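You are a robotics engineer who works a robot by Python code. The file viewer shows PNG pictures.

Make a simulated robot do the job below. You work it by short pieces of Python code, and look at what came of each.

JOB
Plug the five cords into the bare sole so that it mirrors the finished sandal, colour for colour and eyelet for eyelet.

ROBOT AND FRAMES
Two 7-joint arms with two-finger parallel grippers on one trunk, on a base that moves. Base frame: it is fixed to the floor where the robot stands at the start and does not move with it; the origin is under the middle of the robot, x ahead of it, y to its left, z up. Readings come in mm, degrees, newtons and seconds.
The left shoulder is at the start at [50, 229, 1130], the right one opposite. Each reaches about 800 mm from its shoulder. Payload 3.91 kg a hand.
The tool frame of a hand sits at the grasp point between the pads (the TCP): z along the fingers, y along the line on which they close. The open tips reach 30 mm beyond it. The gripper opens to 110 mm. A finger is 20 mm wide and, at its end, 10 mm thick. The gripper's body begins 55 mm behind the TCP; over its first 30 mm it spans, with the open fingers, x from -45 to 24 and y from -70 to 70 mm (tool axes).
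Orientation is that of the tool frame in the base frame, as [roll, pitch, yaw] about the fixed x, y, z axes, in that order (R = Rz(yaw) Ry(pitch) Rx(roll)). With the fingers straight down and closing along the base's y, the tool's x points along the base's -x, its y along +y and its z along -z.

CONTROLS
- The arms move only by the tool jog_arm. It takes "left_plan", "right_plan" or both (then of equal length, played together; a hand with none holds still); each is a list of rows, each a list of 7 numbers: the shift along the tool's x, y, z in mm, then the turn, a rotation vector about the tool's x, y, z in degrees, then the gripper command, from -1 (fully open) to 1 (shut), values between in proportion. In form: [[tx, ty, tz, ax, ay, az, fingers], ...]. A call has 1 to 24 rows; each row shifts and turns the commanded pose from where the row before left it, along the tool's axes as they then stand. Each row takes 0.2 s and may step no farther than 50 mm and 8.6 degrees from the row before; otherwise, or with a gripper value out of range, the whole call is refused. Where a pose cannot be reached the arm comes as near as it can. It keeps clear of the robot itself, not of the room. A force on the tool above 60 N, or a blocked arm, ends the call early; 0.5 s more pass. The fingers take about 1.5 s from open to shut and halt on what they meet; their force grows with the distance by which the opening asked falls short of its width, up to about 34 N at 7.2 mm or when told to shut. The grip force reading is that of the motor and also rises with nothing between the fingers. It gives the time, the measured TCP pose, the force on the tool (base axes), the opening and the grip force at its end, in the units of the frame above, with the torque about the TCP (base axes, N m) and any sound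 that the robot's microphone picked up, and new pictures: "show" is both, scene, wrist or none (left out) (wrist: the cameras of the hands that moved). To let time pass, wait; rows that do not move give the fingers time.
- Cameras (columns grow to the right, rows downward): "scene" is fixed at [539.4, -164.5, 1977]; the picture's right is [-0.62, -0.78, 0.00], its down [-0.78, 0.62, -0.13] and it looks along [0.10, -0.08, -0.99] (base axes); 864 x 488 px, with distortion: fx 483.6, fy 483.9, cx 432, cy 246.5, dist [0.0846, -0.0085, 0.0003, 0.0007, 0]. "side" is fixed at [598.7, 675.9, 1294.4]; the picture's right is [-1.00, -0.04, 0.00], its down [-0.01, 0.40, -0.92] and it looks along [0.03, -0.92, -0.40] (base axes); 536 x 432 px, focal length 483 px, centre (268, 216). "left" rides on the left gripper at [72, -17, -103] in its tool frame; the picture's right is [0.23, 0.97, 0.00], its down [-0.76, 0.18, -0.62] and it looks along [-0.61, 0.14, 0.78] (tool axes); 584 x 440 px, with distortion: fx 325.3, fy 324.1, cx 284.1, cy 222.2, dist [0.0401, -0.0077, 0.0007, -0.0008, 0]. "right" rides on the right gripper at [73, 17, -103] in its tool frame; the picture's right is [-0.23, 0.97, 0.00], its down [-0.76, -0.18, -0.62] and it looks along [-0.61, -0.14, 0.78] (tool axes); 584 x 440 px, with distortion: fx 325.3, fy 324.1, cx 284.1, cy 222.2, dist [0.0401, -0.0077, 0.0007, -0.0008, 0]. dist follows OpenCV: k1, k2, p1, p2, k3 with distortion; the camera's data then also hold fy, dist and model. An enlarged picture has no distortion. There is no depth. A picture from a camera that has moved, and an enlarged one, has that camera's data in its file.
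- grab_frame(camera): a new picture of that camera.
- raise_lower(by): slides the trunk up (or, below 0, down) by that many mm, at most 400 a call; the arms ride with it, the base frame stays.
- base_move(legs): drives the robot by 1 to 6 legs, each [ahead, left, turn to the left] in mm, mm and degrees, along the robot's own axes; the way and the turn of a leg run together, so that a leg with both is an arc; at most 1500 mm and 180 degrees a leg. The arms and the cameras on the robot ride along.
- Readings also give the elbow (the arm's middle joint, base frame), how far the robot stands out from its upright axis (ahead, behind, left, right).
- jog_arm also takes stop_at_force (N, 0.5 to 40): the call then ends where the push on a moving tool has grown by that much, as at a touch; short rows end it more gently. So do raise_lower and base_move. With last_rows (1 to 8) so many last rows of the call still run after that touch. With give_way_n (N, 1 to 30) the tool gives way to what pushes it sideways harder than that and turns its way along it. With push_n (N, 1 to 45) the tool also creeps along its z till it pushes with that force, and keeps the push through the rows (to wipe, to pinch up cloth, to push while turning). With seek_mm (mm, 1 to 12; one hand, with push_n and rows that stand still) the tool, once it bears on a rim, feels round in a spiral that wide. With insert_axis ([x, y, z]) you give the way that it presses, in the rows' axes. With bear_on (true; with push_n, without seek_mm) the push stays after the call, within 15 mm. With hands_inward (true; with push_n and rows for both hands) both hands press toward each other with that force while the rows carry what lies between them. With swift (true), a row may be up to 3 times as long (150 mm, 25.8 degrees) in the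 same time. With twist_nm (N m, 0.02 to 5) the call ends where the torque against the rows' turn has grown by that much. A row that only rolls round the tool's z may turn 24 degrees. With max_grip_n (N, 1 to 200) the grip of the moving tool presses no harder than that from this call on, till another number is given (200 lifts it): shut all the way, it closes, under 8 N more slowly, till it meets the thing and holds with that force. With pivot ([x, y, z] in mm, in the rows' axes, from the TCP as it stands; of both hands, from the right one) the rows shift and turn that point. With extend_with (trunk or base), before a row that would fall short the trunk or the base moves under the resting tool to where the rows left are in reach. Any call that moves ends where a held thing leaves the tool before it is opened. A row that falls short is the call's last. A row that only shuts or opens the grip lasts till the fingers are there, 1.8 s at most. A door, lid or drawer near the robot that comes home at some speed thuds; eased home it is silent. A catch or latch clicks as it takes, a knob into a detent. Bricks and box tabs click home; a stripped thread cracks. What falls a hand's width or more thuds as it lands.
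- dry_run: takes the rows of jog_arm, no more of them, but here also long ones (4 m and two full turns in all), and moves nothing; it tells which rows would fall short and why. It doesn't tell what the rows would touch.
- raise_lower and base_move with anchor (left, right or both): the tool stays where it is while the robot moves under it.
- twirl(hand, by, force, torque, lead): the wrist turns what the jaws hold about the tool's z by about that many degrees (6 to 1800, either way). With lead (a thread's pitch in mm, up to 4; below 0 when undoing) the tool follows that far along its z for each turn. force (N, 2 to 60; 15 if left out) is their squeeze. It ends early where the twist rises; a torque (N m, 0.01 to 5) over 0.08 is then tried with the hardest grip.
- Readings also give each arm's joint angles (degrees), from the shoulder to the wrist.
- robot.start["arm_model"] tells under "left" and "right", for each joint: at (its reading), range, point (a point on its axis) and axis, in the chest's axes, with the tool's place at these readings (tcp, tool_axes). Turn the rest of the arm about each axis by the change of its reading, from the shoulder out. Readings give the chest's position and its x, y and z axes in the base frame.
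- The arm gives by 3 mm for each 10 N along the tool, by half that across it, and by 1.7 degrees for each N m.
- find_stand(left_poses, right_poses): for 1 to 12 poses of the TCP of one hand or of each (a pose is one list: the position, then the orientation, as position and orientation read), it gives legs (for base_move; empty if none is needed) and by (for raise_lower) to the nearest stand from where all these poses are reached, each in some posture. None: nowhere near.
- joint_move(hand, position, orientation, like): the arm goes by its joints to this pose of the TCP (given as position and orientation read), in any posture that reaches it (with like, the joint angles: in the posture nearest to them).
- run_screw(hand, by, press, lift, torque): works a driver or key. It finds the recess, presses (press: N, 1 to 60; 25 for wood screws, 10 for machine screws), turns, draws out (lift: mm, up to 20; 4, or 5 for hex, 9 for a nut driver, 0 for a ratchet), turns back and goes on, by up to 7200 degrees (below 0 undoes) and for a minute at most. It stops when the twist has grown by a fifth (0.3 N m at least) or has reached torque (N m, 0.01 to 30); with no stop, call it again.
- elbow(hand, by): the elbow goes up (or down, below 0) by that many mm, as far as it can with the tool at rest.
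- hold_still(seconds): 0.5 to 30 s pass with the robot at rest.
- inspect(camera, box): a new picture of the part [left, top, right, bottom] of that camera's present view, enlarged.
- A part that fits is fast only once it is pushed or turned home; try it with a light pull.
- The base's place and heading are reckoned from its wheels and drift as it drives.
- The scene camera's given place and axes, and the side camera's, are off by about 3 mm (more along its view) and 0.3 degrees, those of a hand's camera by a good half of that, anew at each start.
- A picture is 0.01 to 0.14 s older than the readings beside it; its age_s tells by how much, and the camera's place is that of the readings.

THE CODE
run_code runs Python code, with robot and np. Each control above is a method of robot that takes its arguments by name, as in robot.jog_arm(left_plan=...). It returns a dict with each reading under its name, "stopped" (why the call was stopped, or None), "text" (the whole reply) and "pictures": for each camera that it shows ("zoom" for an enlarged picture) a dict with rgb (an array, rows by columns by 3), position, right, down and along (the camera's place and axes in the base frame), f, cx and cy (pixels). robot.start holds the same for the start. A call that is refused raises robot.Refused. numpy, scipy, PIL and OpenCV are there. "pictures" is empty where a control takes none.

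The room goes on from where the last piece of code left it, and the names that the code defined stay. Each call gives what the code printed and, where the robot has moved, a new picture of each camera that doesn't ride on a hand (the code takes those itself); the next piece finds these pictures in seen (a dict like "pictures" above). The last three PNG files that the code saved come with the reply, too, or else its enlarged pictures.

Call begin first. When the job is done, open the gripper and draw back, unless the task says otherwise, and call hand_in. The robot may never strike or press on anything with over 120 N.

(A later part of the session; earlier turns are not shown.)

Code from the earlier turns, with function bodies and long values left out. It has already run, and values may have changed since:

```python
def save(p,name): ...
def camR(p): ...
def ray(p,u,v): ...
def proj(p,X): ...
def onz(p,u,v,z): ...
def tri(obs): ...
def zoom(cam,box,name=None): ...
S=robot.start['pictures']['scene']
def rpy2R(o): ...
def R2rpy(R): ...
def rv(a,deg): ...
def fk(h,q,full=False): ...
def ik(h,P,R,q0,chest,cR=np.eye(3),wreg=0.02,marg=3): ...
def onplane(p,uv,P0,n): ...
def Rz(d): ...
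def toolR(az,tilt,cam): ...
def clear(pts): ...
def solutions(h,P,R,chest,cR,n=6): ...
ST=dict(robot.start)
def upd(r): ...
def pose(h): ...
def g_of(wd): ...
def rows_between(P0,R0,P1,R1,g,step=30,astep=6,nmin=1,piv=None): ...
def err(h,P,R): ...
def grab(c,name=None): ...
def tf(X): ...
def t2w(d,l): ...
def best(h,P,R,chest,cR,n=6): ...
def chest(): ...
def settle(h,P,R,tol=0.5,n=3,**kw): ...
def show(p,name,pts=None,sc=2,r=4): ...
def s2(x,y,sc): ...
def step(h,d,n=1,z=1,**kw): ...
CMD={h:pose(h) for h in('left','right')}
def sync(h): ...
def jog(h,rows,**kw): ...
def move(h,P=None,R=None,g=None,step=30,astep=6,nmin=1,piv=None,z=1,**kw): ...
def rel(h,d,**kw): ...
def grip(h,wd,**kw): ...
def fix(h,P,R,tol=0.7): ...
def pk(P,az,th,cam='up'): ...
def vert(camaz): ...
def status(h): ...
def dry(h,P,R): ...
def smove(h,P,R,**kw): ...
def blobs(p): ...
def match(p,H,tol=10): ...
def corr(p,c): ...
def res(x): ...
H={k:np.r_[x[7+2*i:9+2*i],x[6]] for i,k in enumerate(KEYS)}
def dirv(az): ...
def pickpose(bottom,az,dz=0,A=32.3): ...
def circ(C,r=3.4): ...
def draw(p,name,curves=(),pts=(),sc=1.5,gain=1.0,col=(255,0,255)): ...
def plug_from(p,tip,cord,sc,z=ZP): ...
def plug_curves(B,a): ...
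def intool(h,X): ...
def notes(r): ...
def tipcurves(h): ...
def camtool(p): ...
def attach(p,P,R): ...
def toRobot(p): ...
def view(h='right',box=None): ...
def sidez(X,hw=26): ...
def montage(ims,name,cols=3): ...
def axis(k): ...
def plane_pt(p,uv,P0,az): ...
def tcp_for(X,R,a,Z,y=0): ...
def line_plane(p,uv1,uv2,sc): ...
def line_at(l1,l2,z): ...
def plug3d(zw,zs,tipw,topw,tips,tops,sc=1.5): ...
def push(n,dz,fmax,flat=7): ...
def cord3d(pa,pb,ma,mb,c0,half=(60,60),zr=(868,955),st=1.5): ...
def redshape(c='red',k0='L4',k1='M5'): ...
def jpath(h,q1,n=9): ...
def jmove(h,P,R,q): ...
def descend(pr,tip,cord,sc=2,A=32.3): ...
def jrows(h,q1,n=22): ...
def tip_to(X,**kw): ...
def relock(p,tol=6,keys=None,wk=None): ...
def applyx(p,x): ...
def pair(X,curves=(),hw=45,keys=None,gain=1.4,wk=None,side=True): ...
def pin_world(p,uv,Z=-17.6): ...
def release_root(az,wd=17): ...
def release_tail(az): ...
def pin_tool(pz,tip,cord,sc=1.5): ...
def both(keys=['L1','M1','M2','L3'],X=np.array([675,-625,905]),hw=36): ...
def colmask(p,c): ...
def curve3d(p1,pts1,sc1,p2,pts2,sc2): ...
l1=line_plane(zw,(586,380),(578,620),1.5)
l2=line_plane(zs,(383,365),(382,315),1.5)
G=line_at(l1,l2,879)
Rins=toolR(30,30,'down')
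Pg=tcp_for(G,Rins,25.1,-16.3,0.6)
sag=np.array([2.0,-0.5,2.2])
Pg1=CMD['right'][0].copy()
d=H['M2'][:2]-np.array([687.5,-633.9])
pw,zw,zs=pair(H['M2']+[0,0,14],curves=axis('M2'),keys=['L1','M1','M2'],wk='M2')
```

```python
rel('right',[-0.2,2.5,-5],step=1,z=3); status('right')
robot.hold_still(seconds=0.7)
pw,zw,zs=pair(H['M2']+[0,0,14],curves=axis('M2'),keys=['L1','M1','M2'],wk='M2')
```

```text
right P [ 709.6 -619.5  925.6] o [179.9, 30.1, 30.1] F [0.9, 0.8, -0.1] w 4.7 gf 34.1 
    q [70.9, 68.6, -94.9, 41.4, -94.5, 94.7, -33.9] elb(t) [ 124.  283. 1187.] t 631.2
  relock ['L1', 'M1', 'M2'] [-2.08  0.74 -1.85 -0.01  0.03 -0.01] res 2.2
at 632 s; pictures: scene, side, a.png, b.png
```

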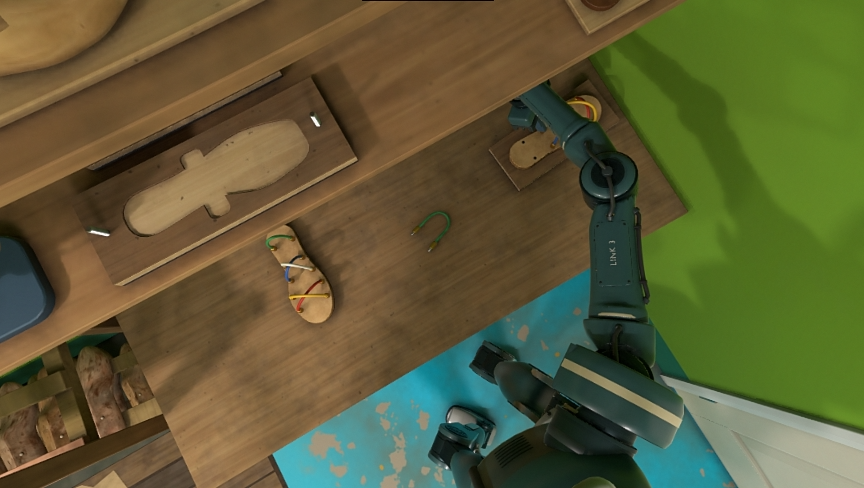

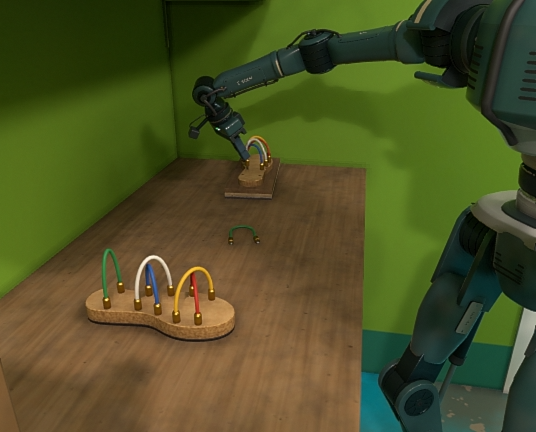

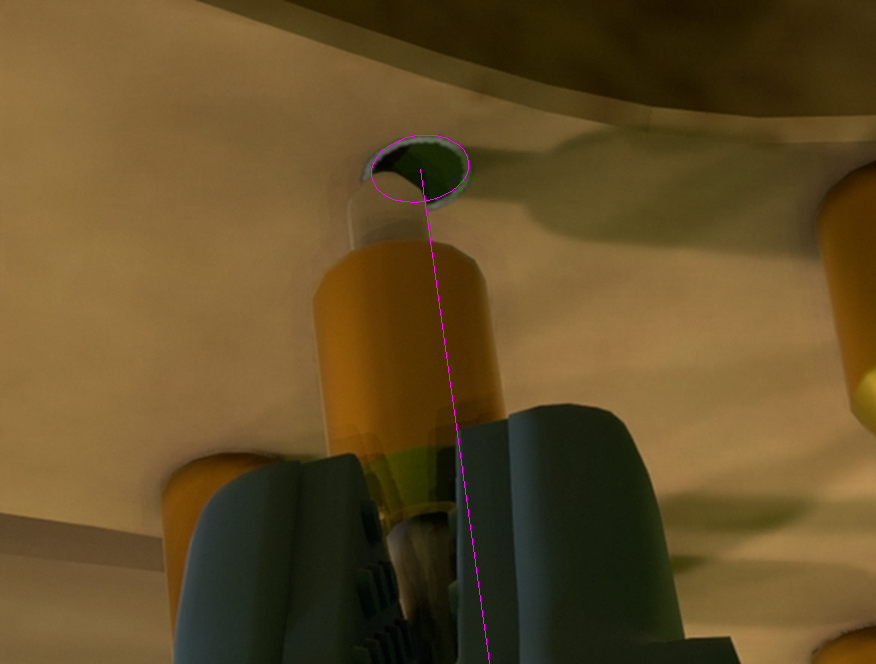

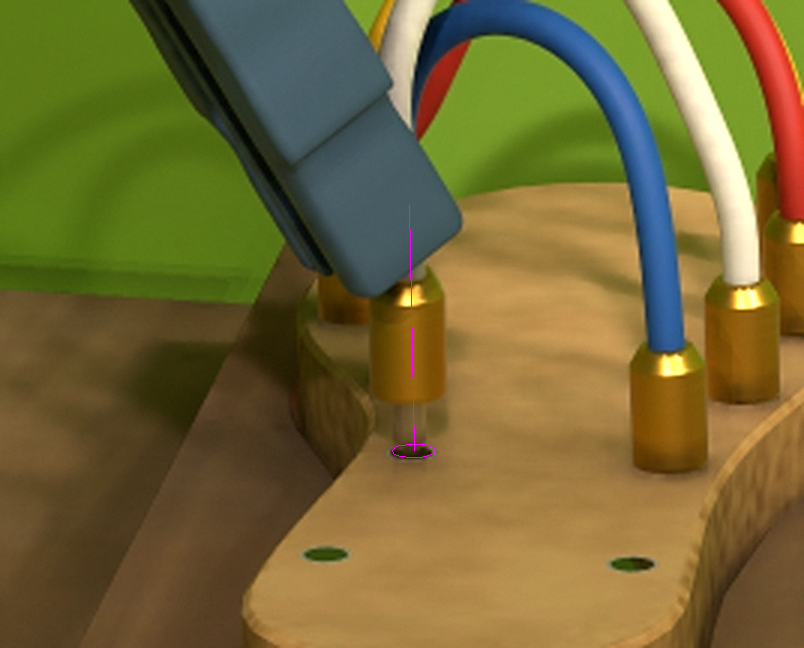

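```python
rel('right',[-0.3,-1.5,0.8],step=0.6,z=3); status('right'); print(CMD['right'][0])
robot.hold_still(seconds=0.7)
pw,zw,zs=pair(H['M2']+[0,0,14],curves=axis('M2'),keys=['L1','M1'])
```

```text
right P [ 711.  -621.7  926. ] o [179.9, 30.1, 30.2] F [0.6, 0.9, -0.5] w 4.7 gf 33.9 
    q [71.0, 68.6, -94.9, 41.2, -94.6, 94.7, -34.2] elb(t) [ 125.  286. 1186.] t 633.2
[ 708.09 -622.83  925.9 ]
  relock ['L1', 'M1'] [-0.59  0.06  0.14  0.    0.01  0.07] res 1.1
at 634 s; pictures: scene, side, a.png, b.png
```

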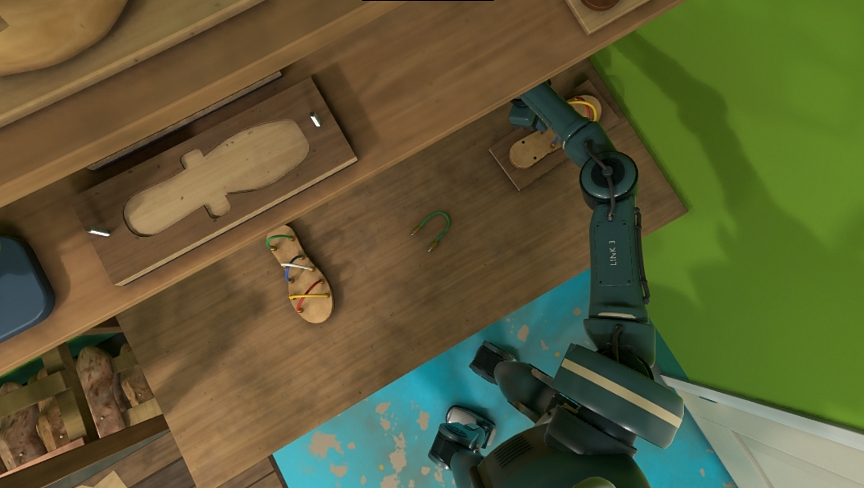

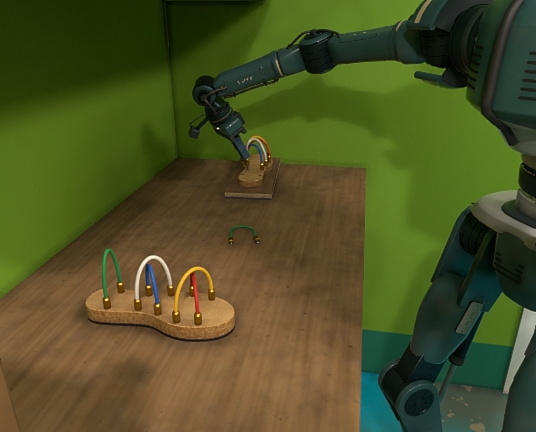

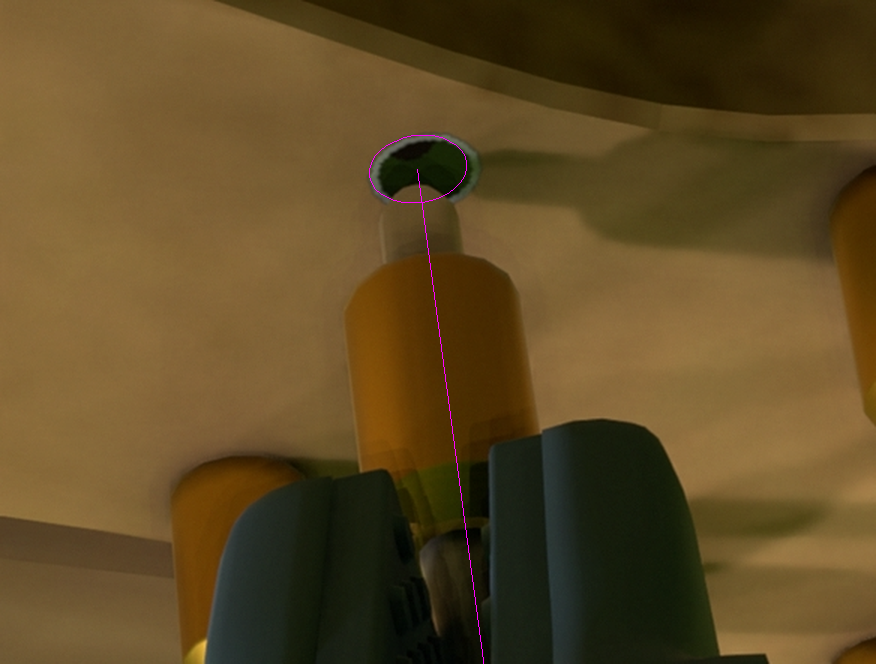

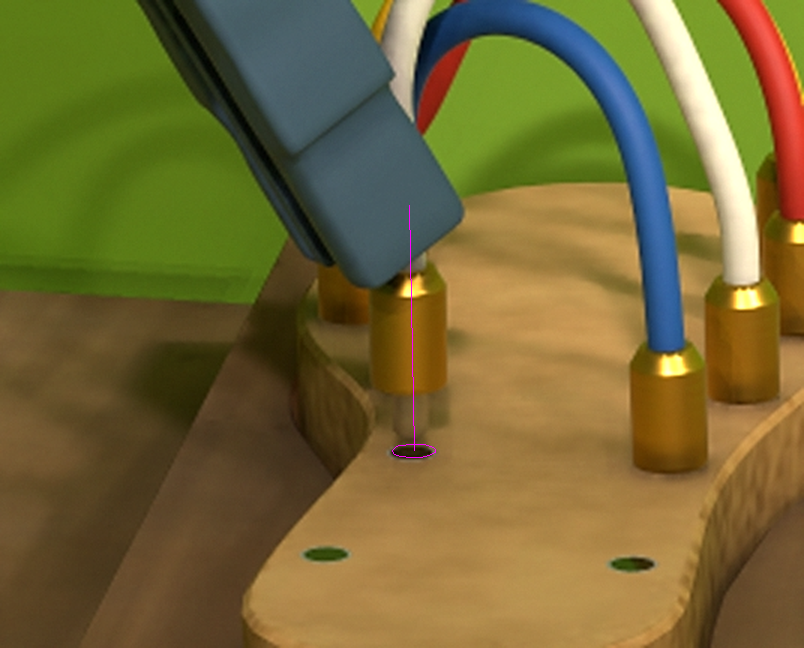

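```python
rel('right',[-0.2,-0.5,-1],step=0.6,z=1)
push(6,1.5,3.5,flat=4)
pw,zw,zs=pair(H['M2']+[0,0,14],curves=axis('M2'),keys=['L1','M1'])
```

```text
0 cmd z 923.4 [709.4, -623.2, 923.6] [-0.3, -0.4, 0.1] w 4.7
1 cmd z 921.9 [709.4, -621.6, 922.6] [-0.6, -0.6, 0.4] w 4.7
2 cmd z 920.4 [710.3, -622.2, 920.3] [-0.1, -0.4, 1.1] w 4.7
3 cmd z 918.9 [708.2, -623.2, 920.4] [-1.1, -0.9, 1.4] w 4.7
4 cmd z 917.4 [710.4, -622.8, 919.2] [-0.7, 0.4, 2.5] w 4.7
5 cmd z 915.9 [710.2, -623.8, 917.8] [-0.7, 0.2, 4.5] w 4.7
  relock ['L1', 'M1'] [ 0.24 -0.18 -0.33 -0.01 -0.01  0.11] res 1.5
at 640 s; pictures: scene, side, a.png, b.png
```

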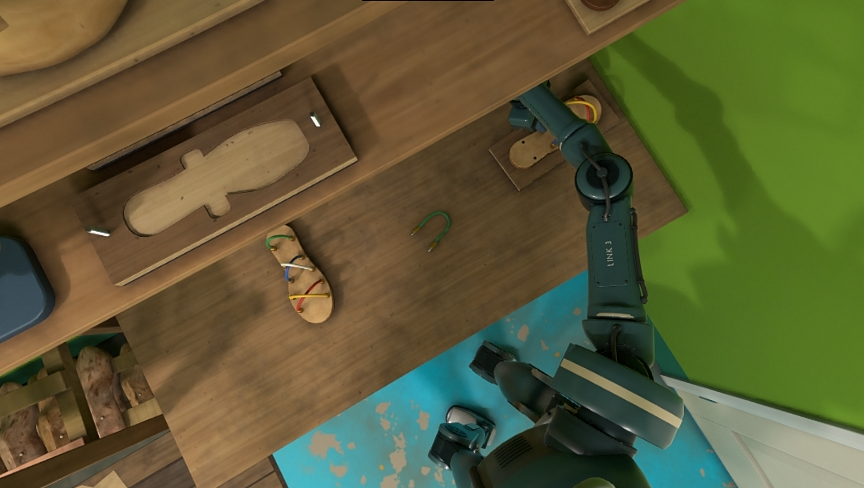

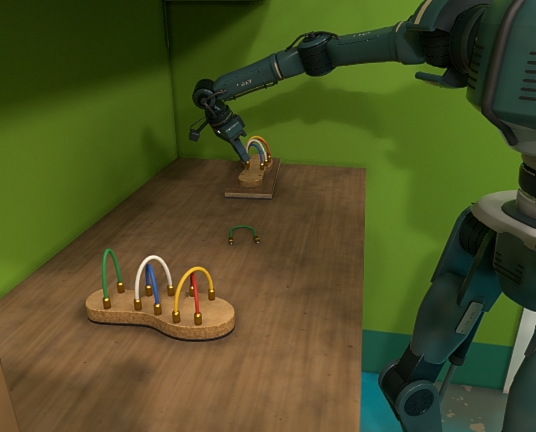

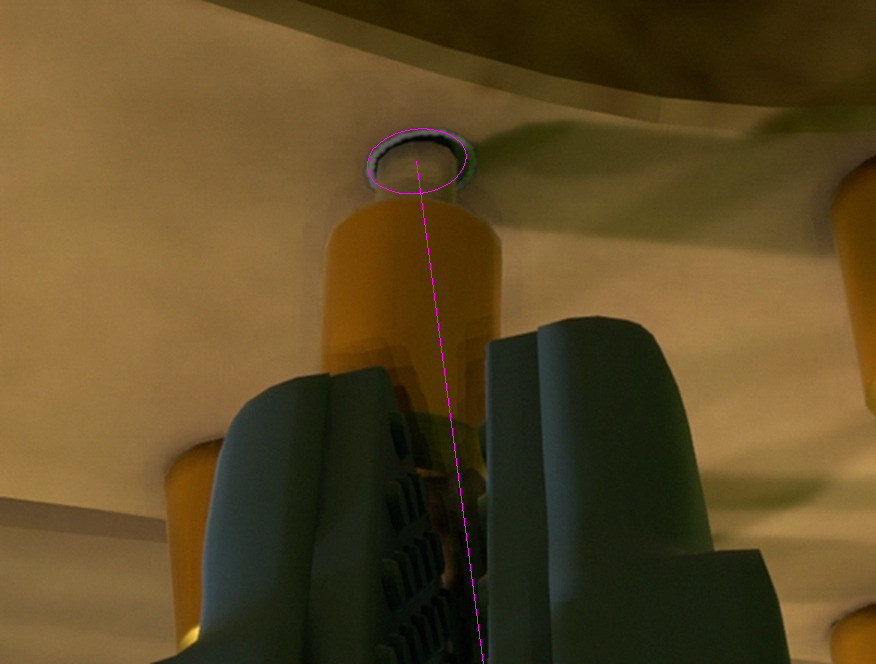

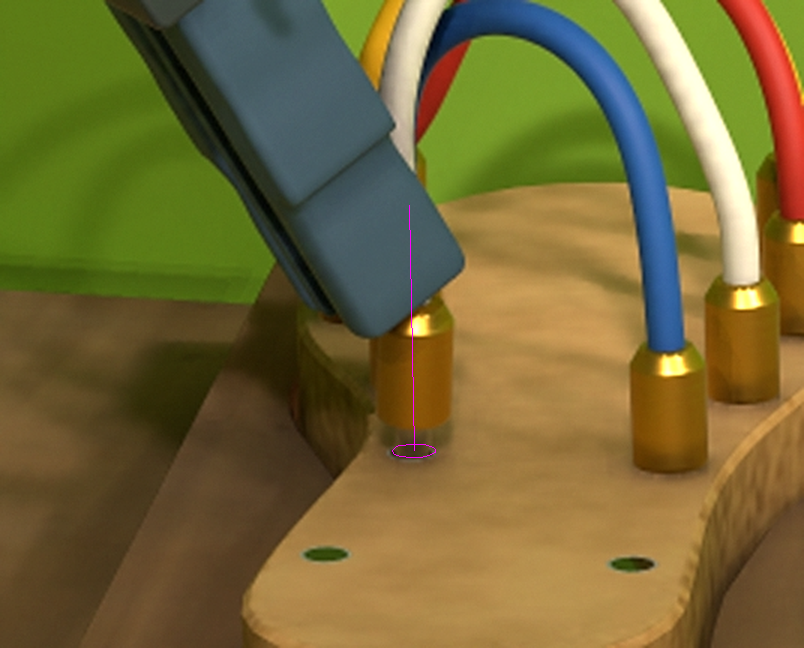

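```python
rel('right',[0.7,-2.0,0.5],step=0.6,z=3); status('right')
pw,zw,zs=pair(H['M2']+[0,0,14],curves=axis('M2'),keys=['L1','M1'])
```

```text
right P [ 709.5 -623.9  919.5] o [179.9, 30.3, 30.0] F [-1.0, 0.0, 3.5] w 4.7 gf 33.9 
    q [69.7, 67.1, -94.9, 38.1, -94.0, 93.7, -35.5] elb(t) [ 129.  294. 1185.] t 641.5
  relock ['L1', 'M1'] [-0.39 -1.21  0.11 -0.04  0.01  0.17] res 1.8
at 642 s; pictures: scene, side, a.png, b.png
```

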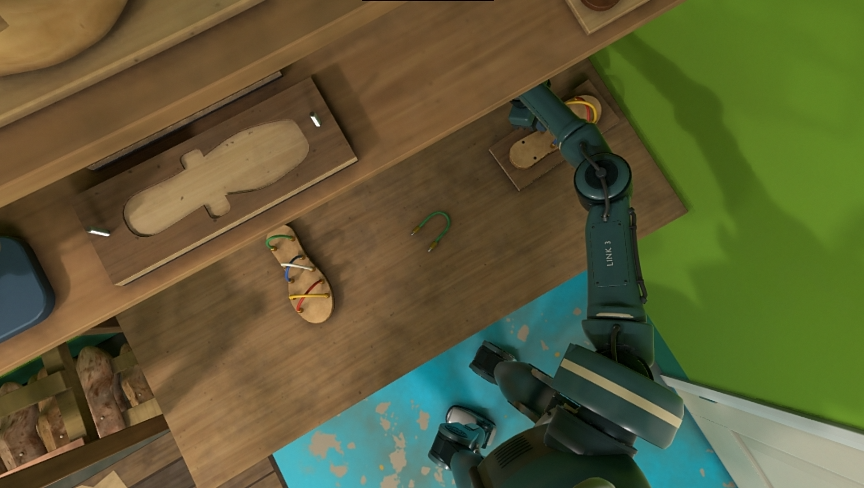

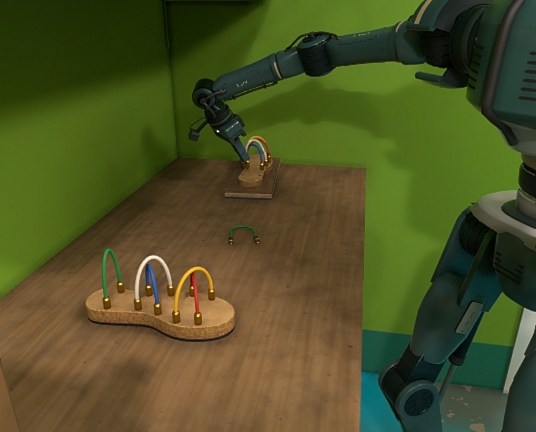

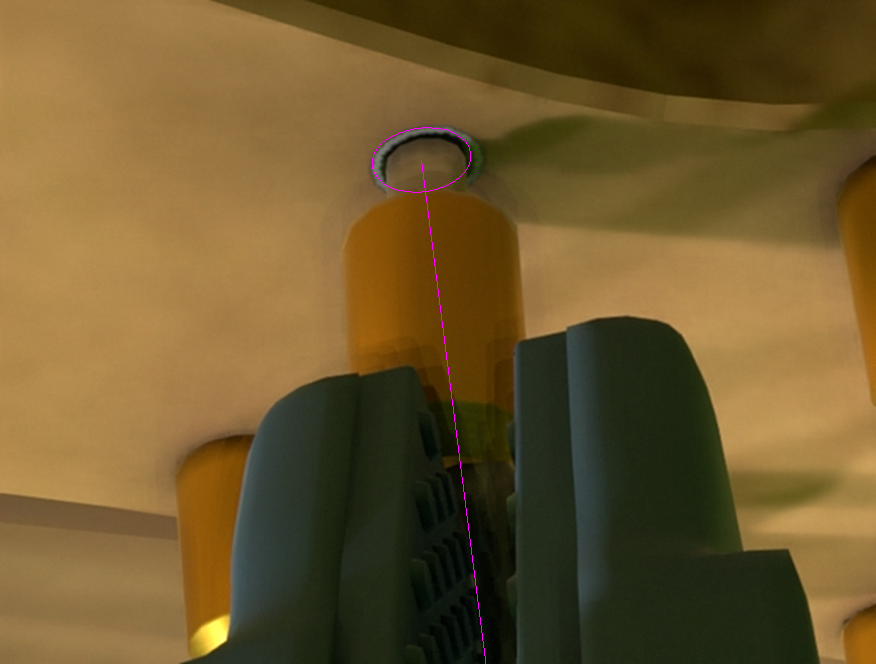

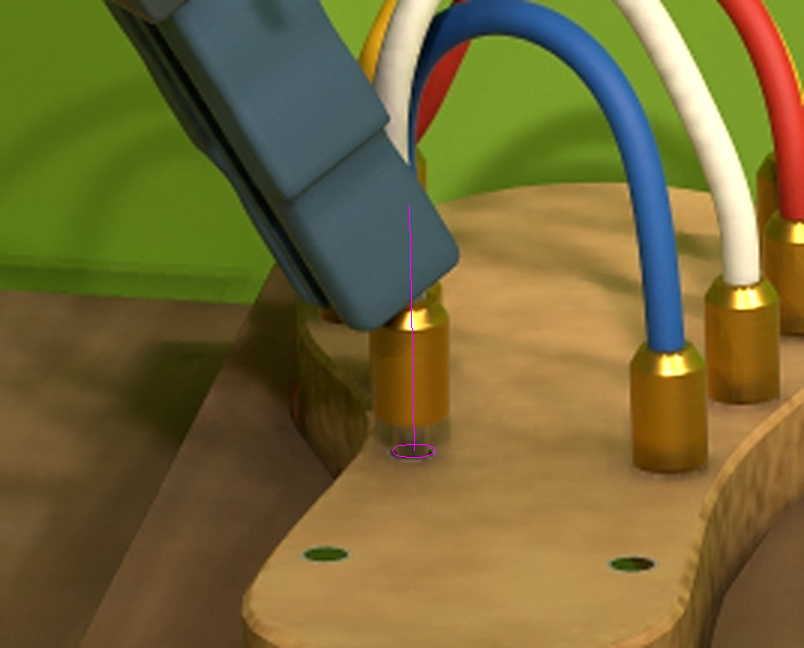

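```python
rel('right',[0.3,-0.8,0],step=0.6,z=1)
s=push(6,1.5,8,flat=4); print(s)
pw,zw,zs=pair(H['M2']+[0,0,14],curves=axis('M2'),keys=['L1','M1'])
```

```text
0 cmd z 914.9 [711.4, -626.0, 917.7] [0.1, -0.8, 3.6] w 4.7
1 cmd z 913.4 [710.4, -623.9, 915.9] [0.3, 0.2, 4.8] w 4.7
2 cmd z 911.9 [710.8, -623.4, 914.9] [0.3, 0.5, 7.0] w 4.7
3 cmd z 910.4 [711.9, -623.5, 915.4] [1.1, 1.5, 9.2] w 4.7
False
  relock ['L1', 'M1'] [-0.31 -0.79 -0.09 -0.03 -0.    0.16] res 2.0
at 646 s; pictures: scene, side, a.png, b.png
```

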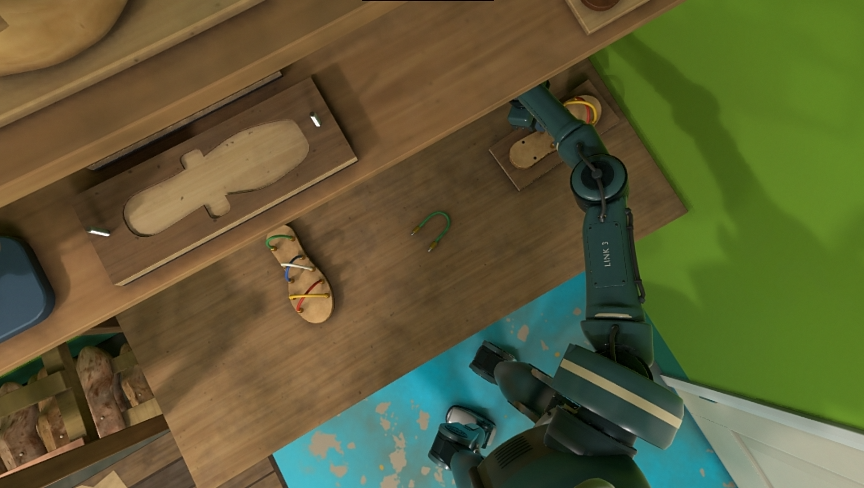

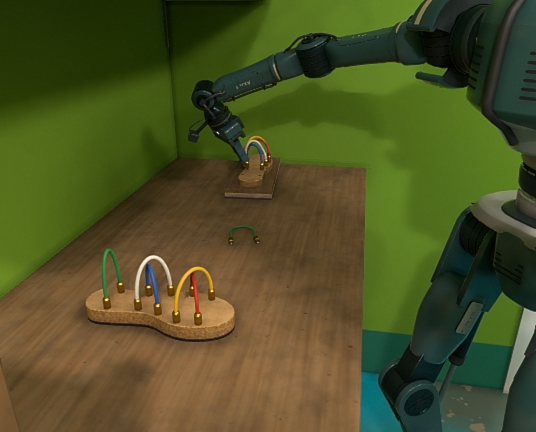

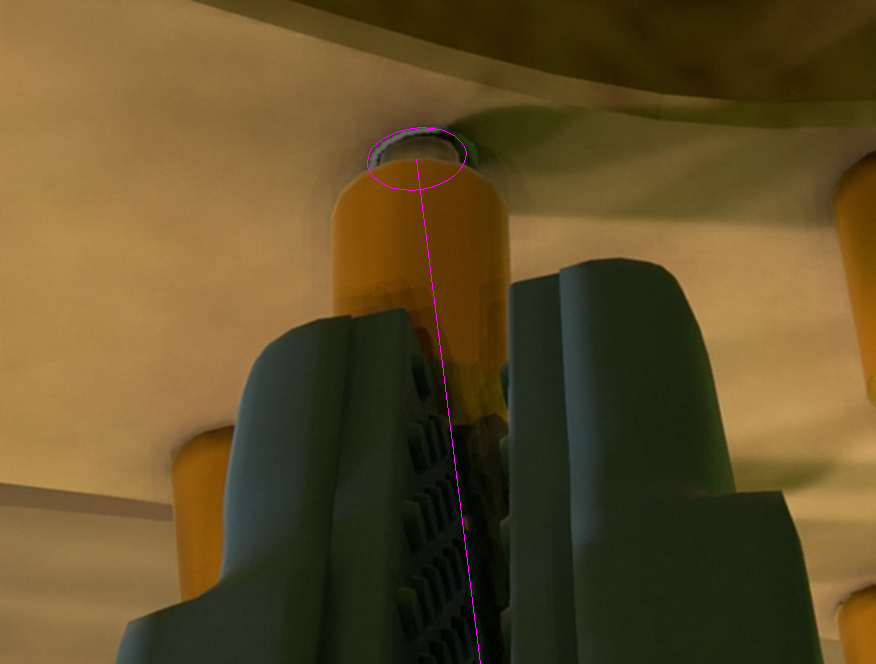

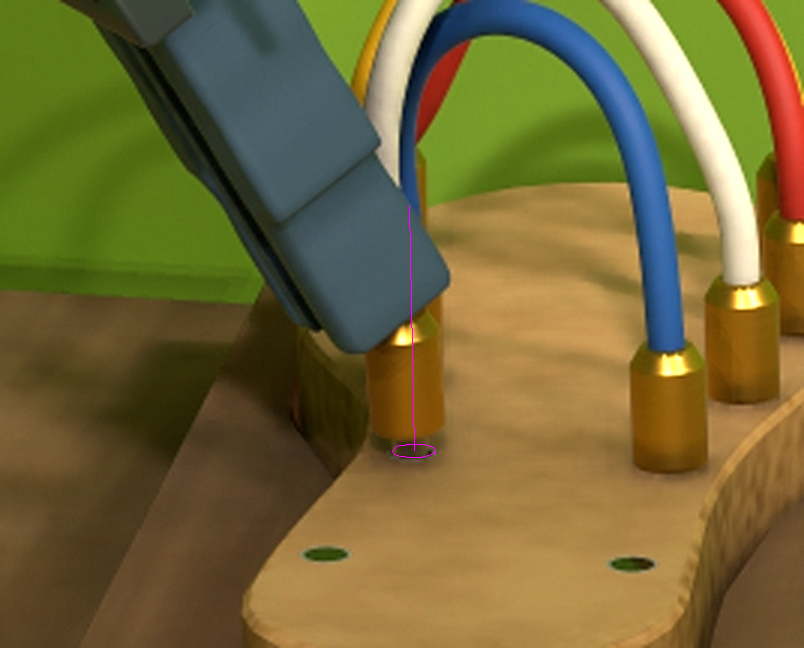

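```python
rel('right',[-1.4,-2.0,0],step=0.6,z=1); status('right')
s=push(5,1.5,15,flat=5); print(s)
pw,zw,zs=pair(H['M2']+[0,0,14],curves=axis('M2'),keys=['L1','M1'])
```

```text
right P [ 710.2 -625.9  914.2] o [179.9, 30.2, 30.0] F [0.6, 0.3, 8.8] w 4.7 gf 34.1 
    q [69.0, 66.4, -94.8, 36.7, -93.8, 93.2, -36.2] elb(t) [ 129.  296. 1178.] t 647.3
0 cmd z 908.9 [708.8, -627.0, 914.4] [0.6, -0.3, 10.8] w 4.7
1 cmd z 907.4 [710.3, -625.9, 914.4] [1.1, 1.1, 11.7] w 4.7
  >> heard: snap
2 cmd z 905.9 [711.2, -624.3, 910.6] [-0.1, 0.6, 9.4] w 4.7
True
  relock ['L1', 'M1'] [ 0.09 -0.59 -0.4  -0.02 -0.02  0.13] res 1.6
at 650 s; pictures: scene, side, a.png, b.png
```

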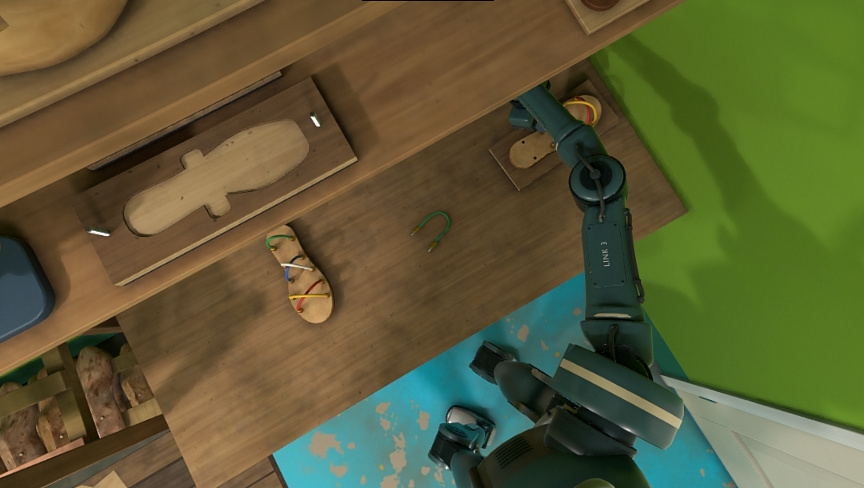

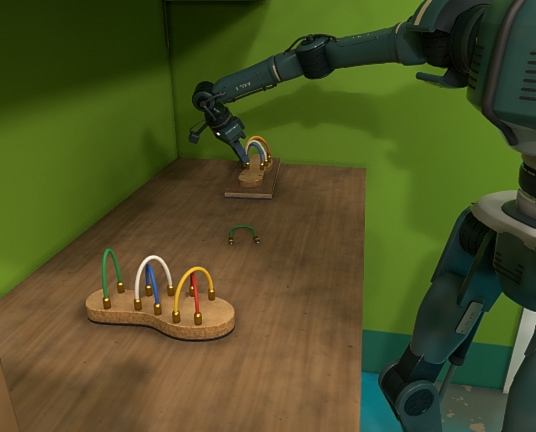

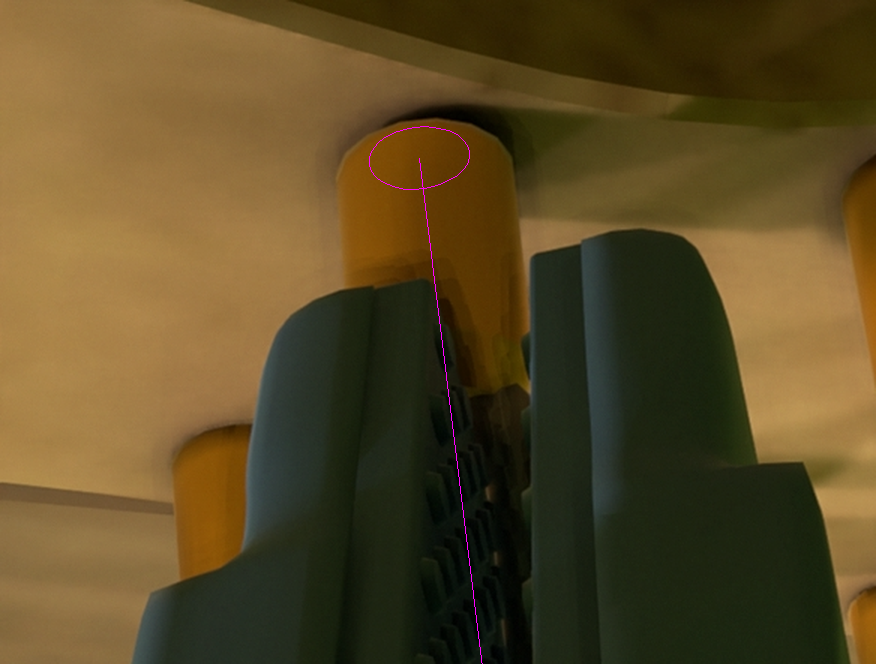

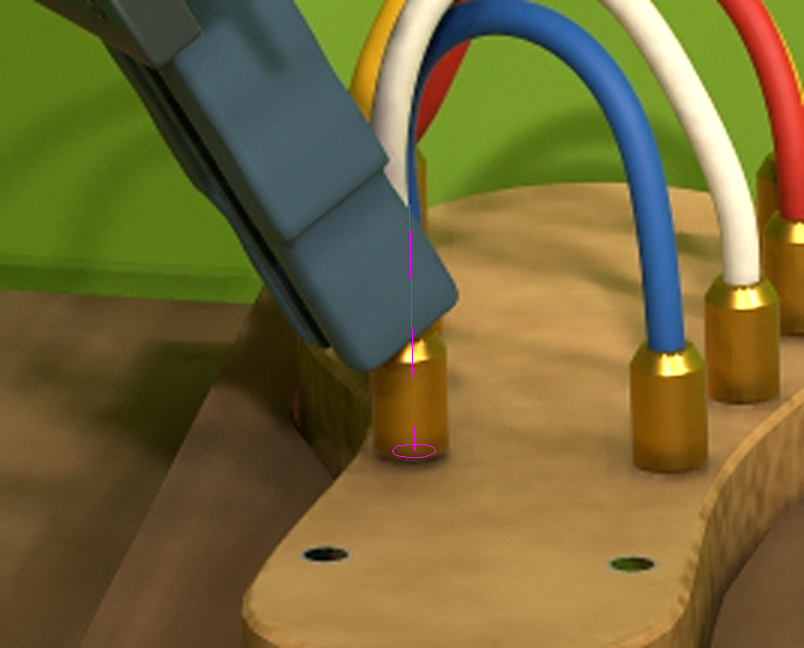

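```python
push(2,1.5,13)
z=ST['right_position'][2]
move('right',[*CMD['right'][0][:2],z+1.5],step=2,z=1)
rel('right',[0,0,3],step=1.5,z=3); print('pull',ST['right_position'],ST['right_force'])
rel('right',[0,0,-1.5],step=1.5,z=0)
grip('right',18)
P1=CMD['right'][0]+12*dirv(35)+[0,0,22]
smove('right',P1,toolR(36,22,'down'),step=4,astep=2,z=0)
smove('right',P1+[0,10,75],toolR(50,15,'down'),step=10,z=0); status('right')
smove('right',[640,-500,1010],toolR(90,20,'down'),step=15,z=2); status('right')
sd=sidez(np.array([675,-640,905]),30); show(sd,'b.png',sc=1.5)
uv=proj(toRobot(S),np.array([675,-650,890])); pt=view('scene',[uv[0]-56,uv[1]-38,uv[0]+56,uv[1]+38]); show(pt,'c.png',sc=1.5)
pr=relock(view(),keys=['L1','M1']); show(pr,'a.png',sc=2)
```

```text
0 cmd z 904.4 [710.9, -625.2, 909.8] [0.2, 0.9, 10.8] w 4.7
1 cmd z 902.9 [710.7, -625.3, 909.8] [1.0, 1.1, 13.5] w 4.7
pull [711.1, -626.1, 915.5] [0.2, 0.9, -1.9]
right P [ 719.4 -609.1 1012.5] o [179.9, 15.0, 50.1] F [-0.1, 0.7, -0.3] w 17.6 gf 0.0 
    q [80.1, 84.9, -86.3, 66.6, -99.1, 94.5, -45.4] elb(t) [  75.  228. 1228.] t 659.3
right P [ 642.6 -498.2 1012.1] o [-180.0, 19.9, 90.1] F [0.6, 0.7, 0.5] w 17.6 gf 0.1 
    q [76.1, 96.1, -85.1, 111.7, -107.5, 93.6, -50.6] elb(t) [  28.  191. 1235.] t 661.8
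  relock ['L1', 'M1'] [-0.78  0.67 -0.2   0.06  0.07 -0.02] res 0.8
at 662 s; pictures: scene, side, b.png, c.png, a.png
```

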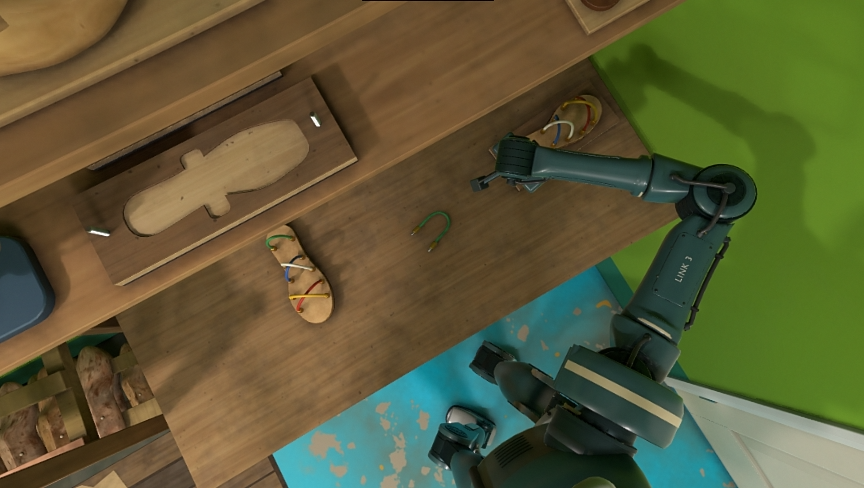

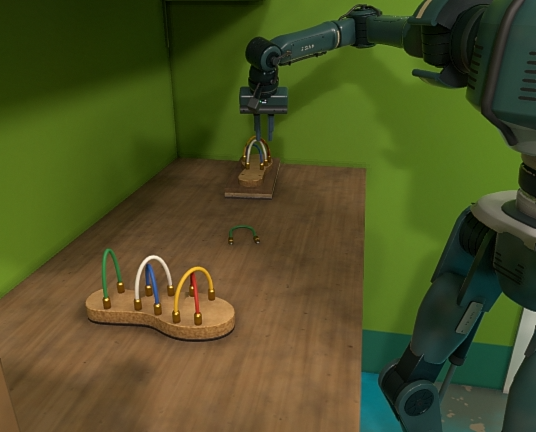

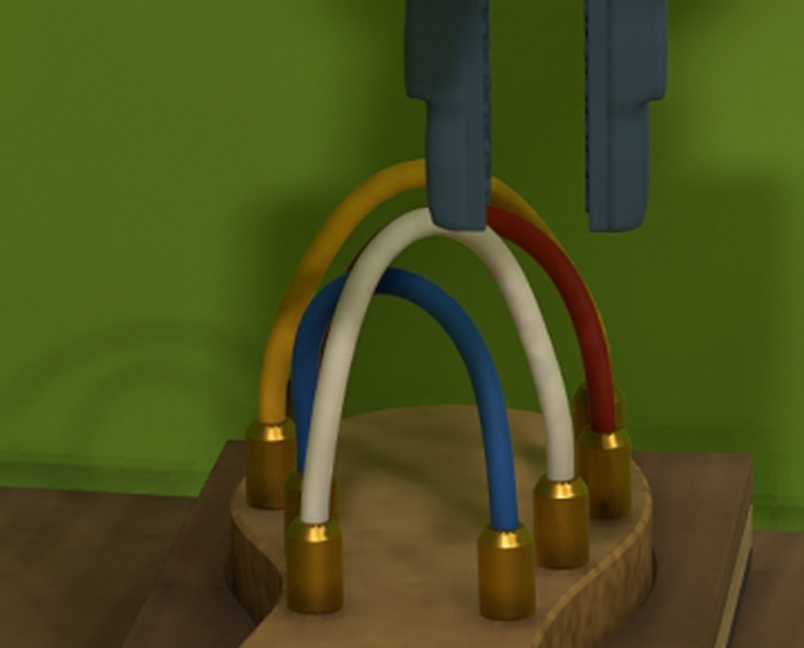

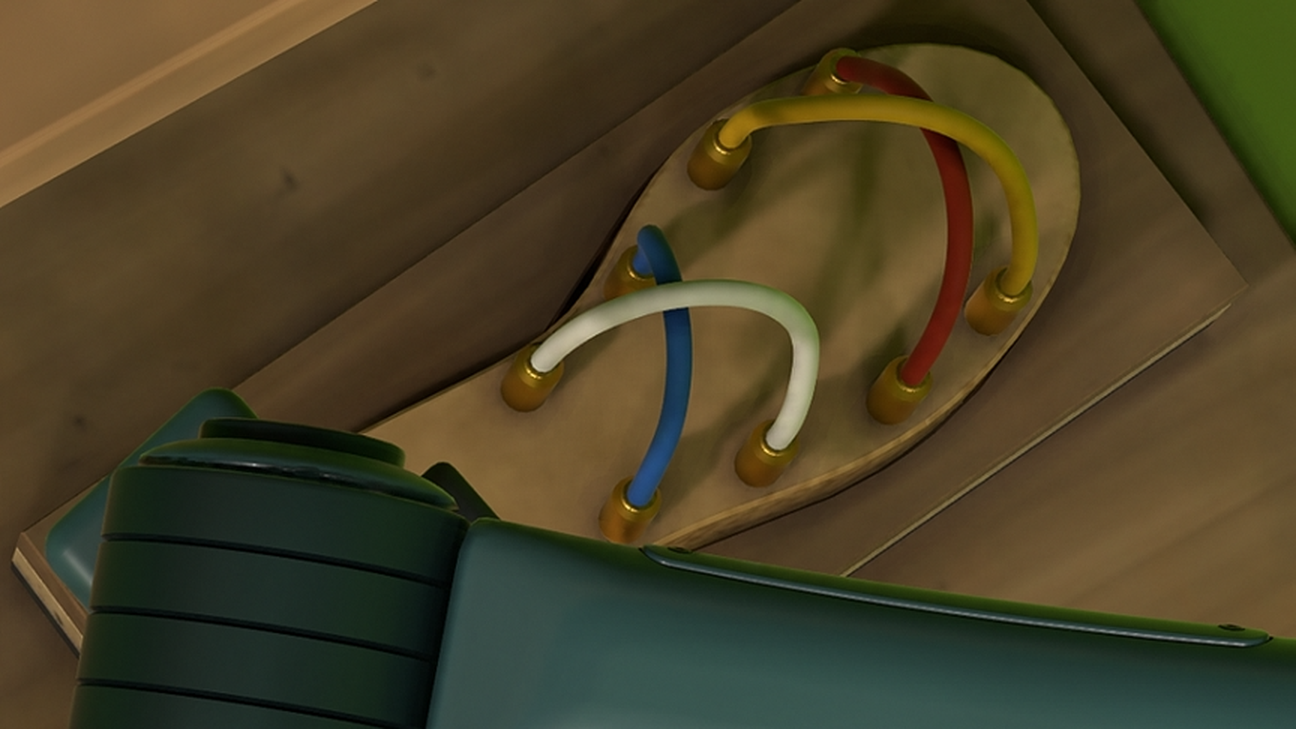

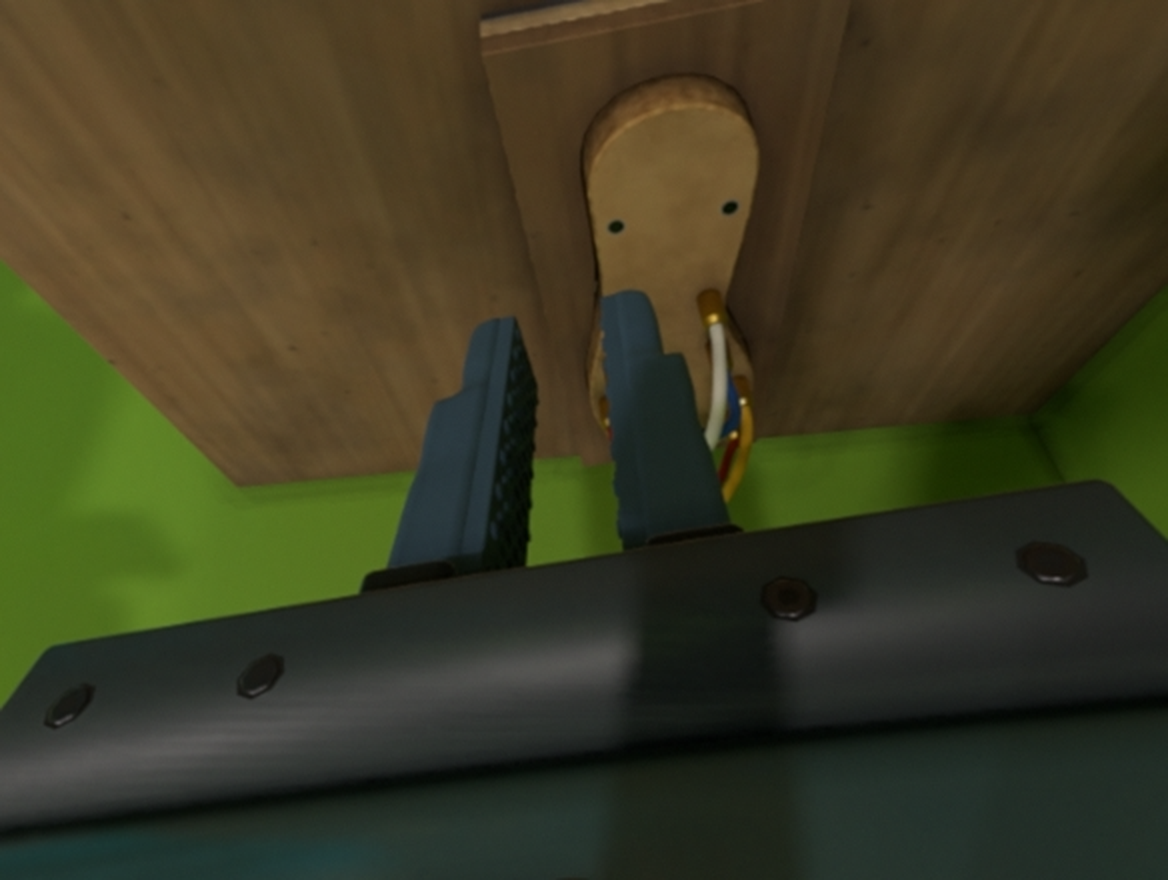

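```python
uv=proj(toRobot(S),np.array([680,-280,826])); pt=view('scene',[uv[0]-45,uv[1]-30,uv[0]+45,uv[1]+30]); show(pt,'a.png',sc=1.5)
```

```text
at 662 s; pictures: a.png
```

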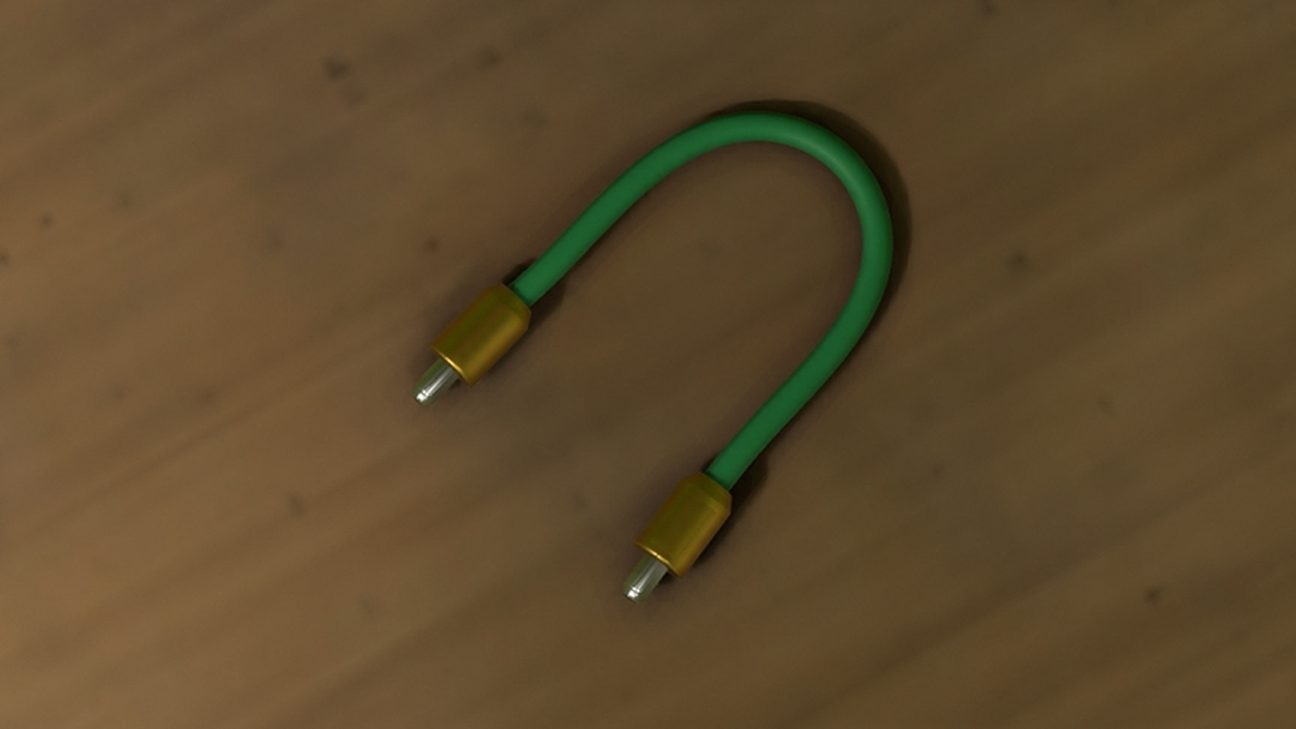

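```python
B,az=plug_from(pt,(630,600),(720,478),1.5); print(B,az, plug_from(pt,(420,404),(521,295),1.5))
P,R=pickpose(B,az,32); print(P)
smove('right',[655,-320,1000],toolR(az,0,'down'),step=25,g=g_of(30),z=0); status('right')
smove('right',P+[0,0,60],toolR(az+180,35,'up'),step=20,z=1); status('right')
ch,cR=chest(); q,e=ik('right',*pickpose(B,az,0),np.array(ST['right_joint angles']),ch,cR); print(q,e)
print([np.round(cR@p+ch) for p in fk('right',q,True)[2]])
print(dry('right',P,R))
```

```text
[ 650.14 -256.61  825.8 ] 104.60303820800623 (array([ 705.43, -249.31,  825.8 ]), np.float64(98.46914691932018))
[ 658.28 -287.87  875.66]
right P [ 657.9 -318.7 1000.2] o [-179.7, 0.1, 104.6] F [0.3, 0.0, -0.5] w 29.6 gf 0.1 
    q [78.2, 78.7, -85.4, 112.4, -94.7, 84.7, -47.7] elb(t) [  96.  248. 1221.] t 663.8
right P [ 662.4 -283.2  935.6] o [-179.9, -35.4, 104.8] F [0.1, 0.5, 0.5] w 29.6 gf 0.1 
    q [67.0, 80.1, -88.8, 97.7, -59.6, 57.7, -80.2] elb(t) [  88.  240. 1199.] t 665.5
[  41.26   67.88  -79.16   70.87  -24.53   63.29 -120.86] 0.01423273996230554
[array([ 262., -252., 1226.]), array([ 288., -312., 1226.]), array([ 343., -382., 1199.]), array([ 482., -533., 1127.]), array([ 557., -518., 1065.]), array([ 700., -447.,  939.]), array([ 688., -401.,  911.])]
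True
at 666 s; pictures: scene, side
```

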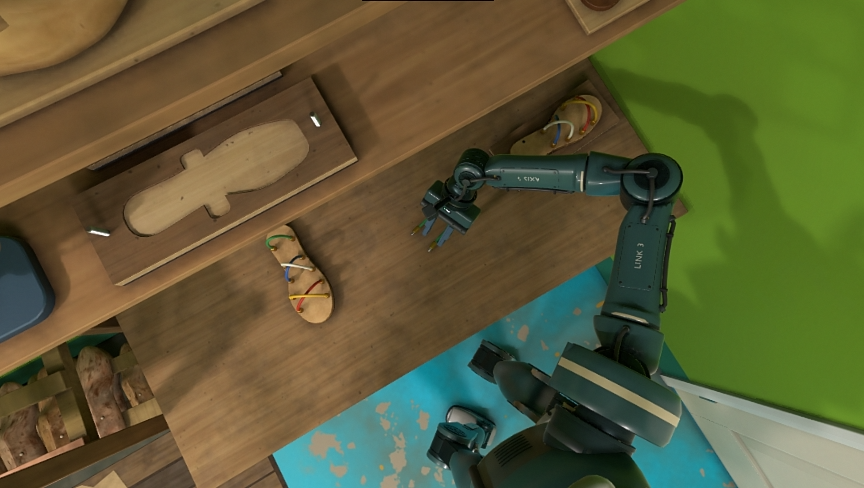

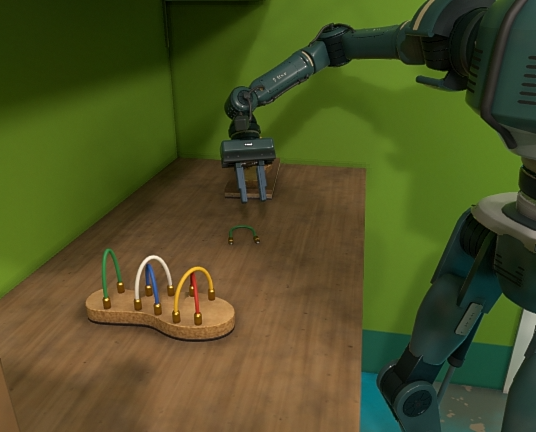

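```python
smove('right',P,R,step=12,z=2,stop_at_force=6); status('right')
pr=view(); show(pr,'a.png')
```

```text
right P [ 663.2 -285.4  877.9] o [-179.7, -60.0, 104.5] F [-0.7, -0.5, 0.1] w 29.6 gf 0.1 
    q [49.1, 71.7, -85.5, 76.2, -23.1, 62.4, -118.0] elb(t) [ 100.  261. 1155.] t 668.5
at 669 s; pictures: scene, side, a.png
```

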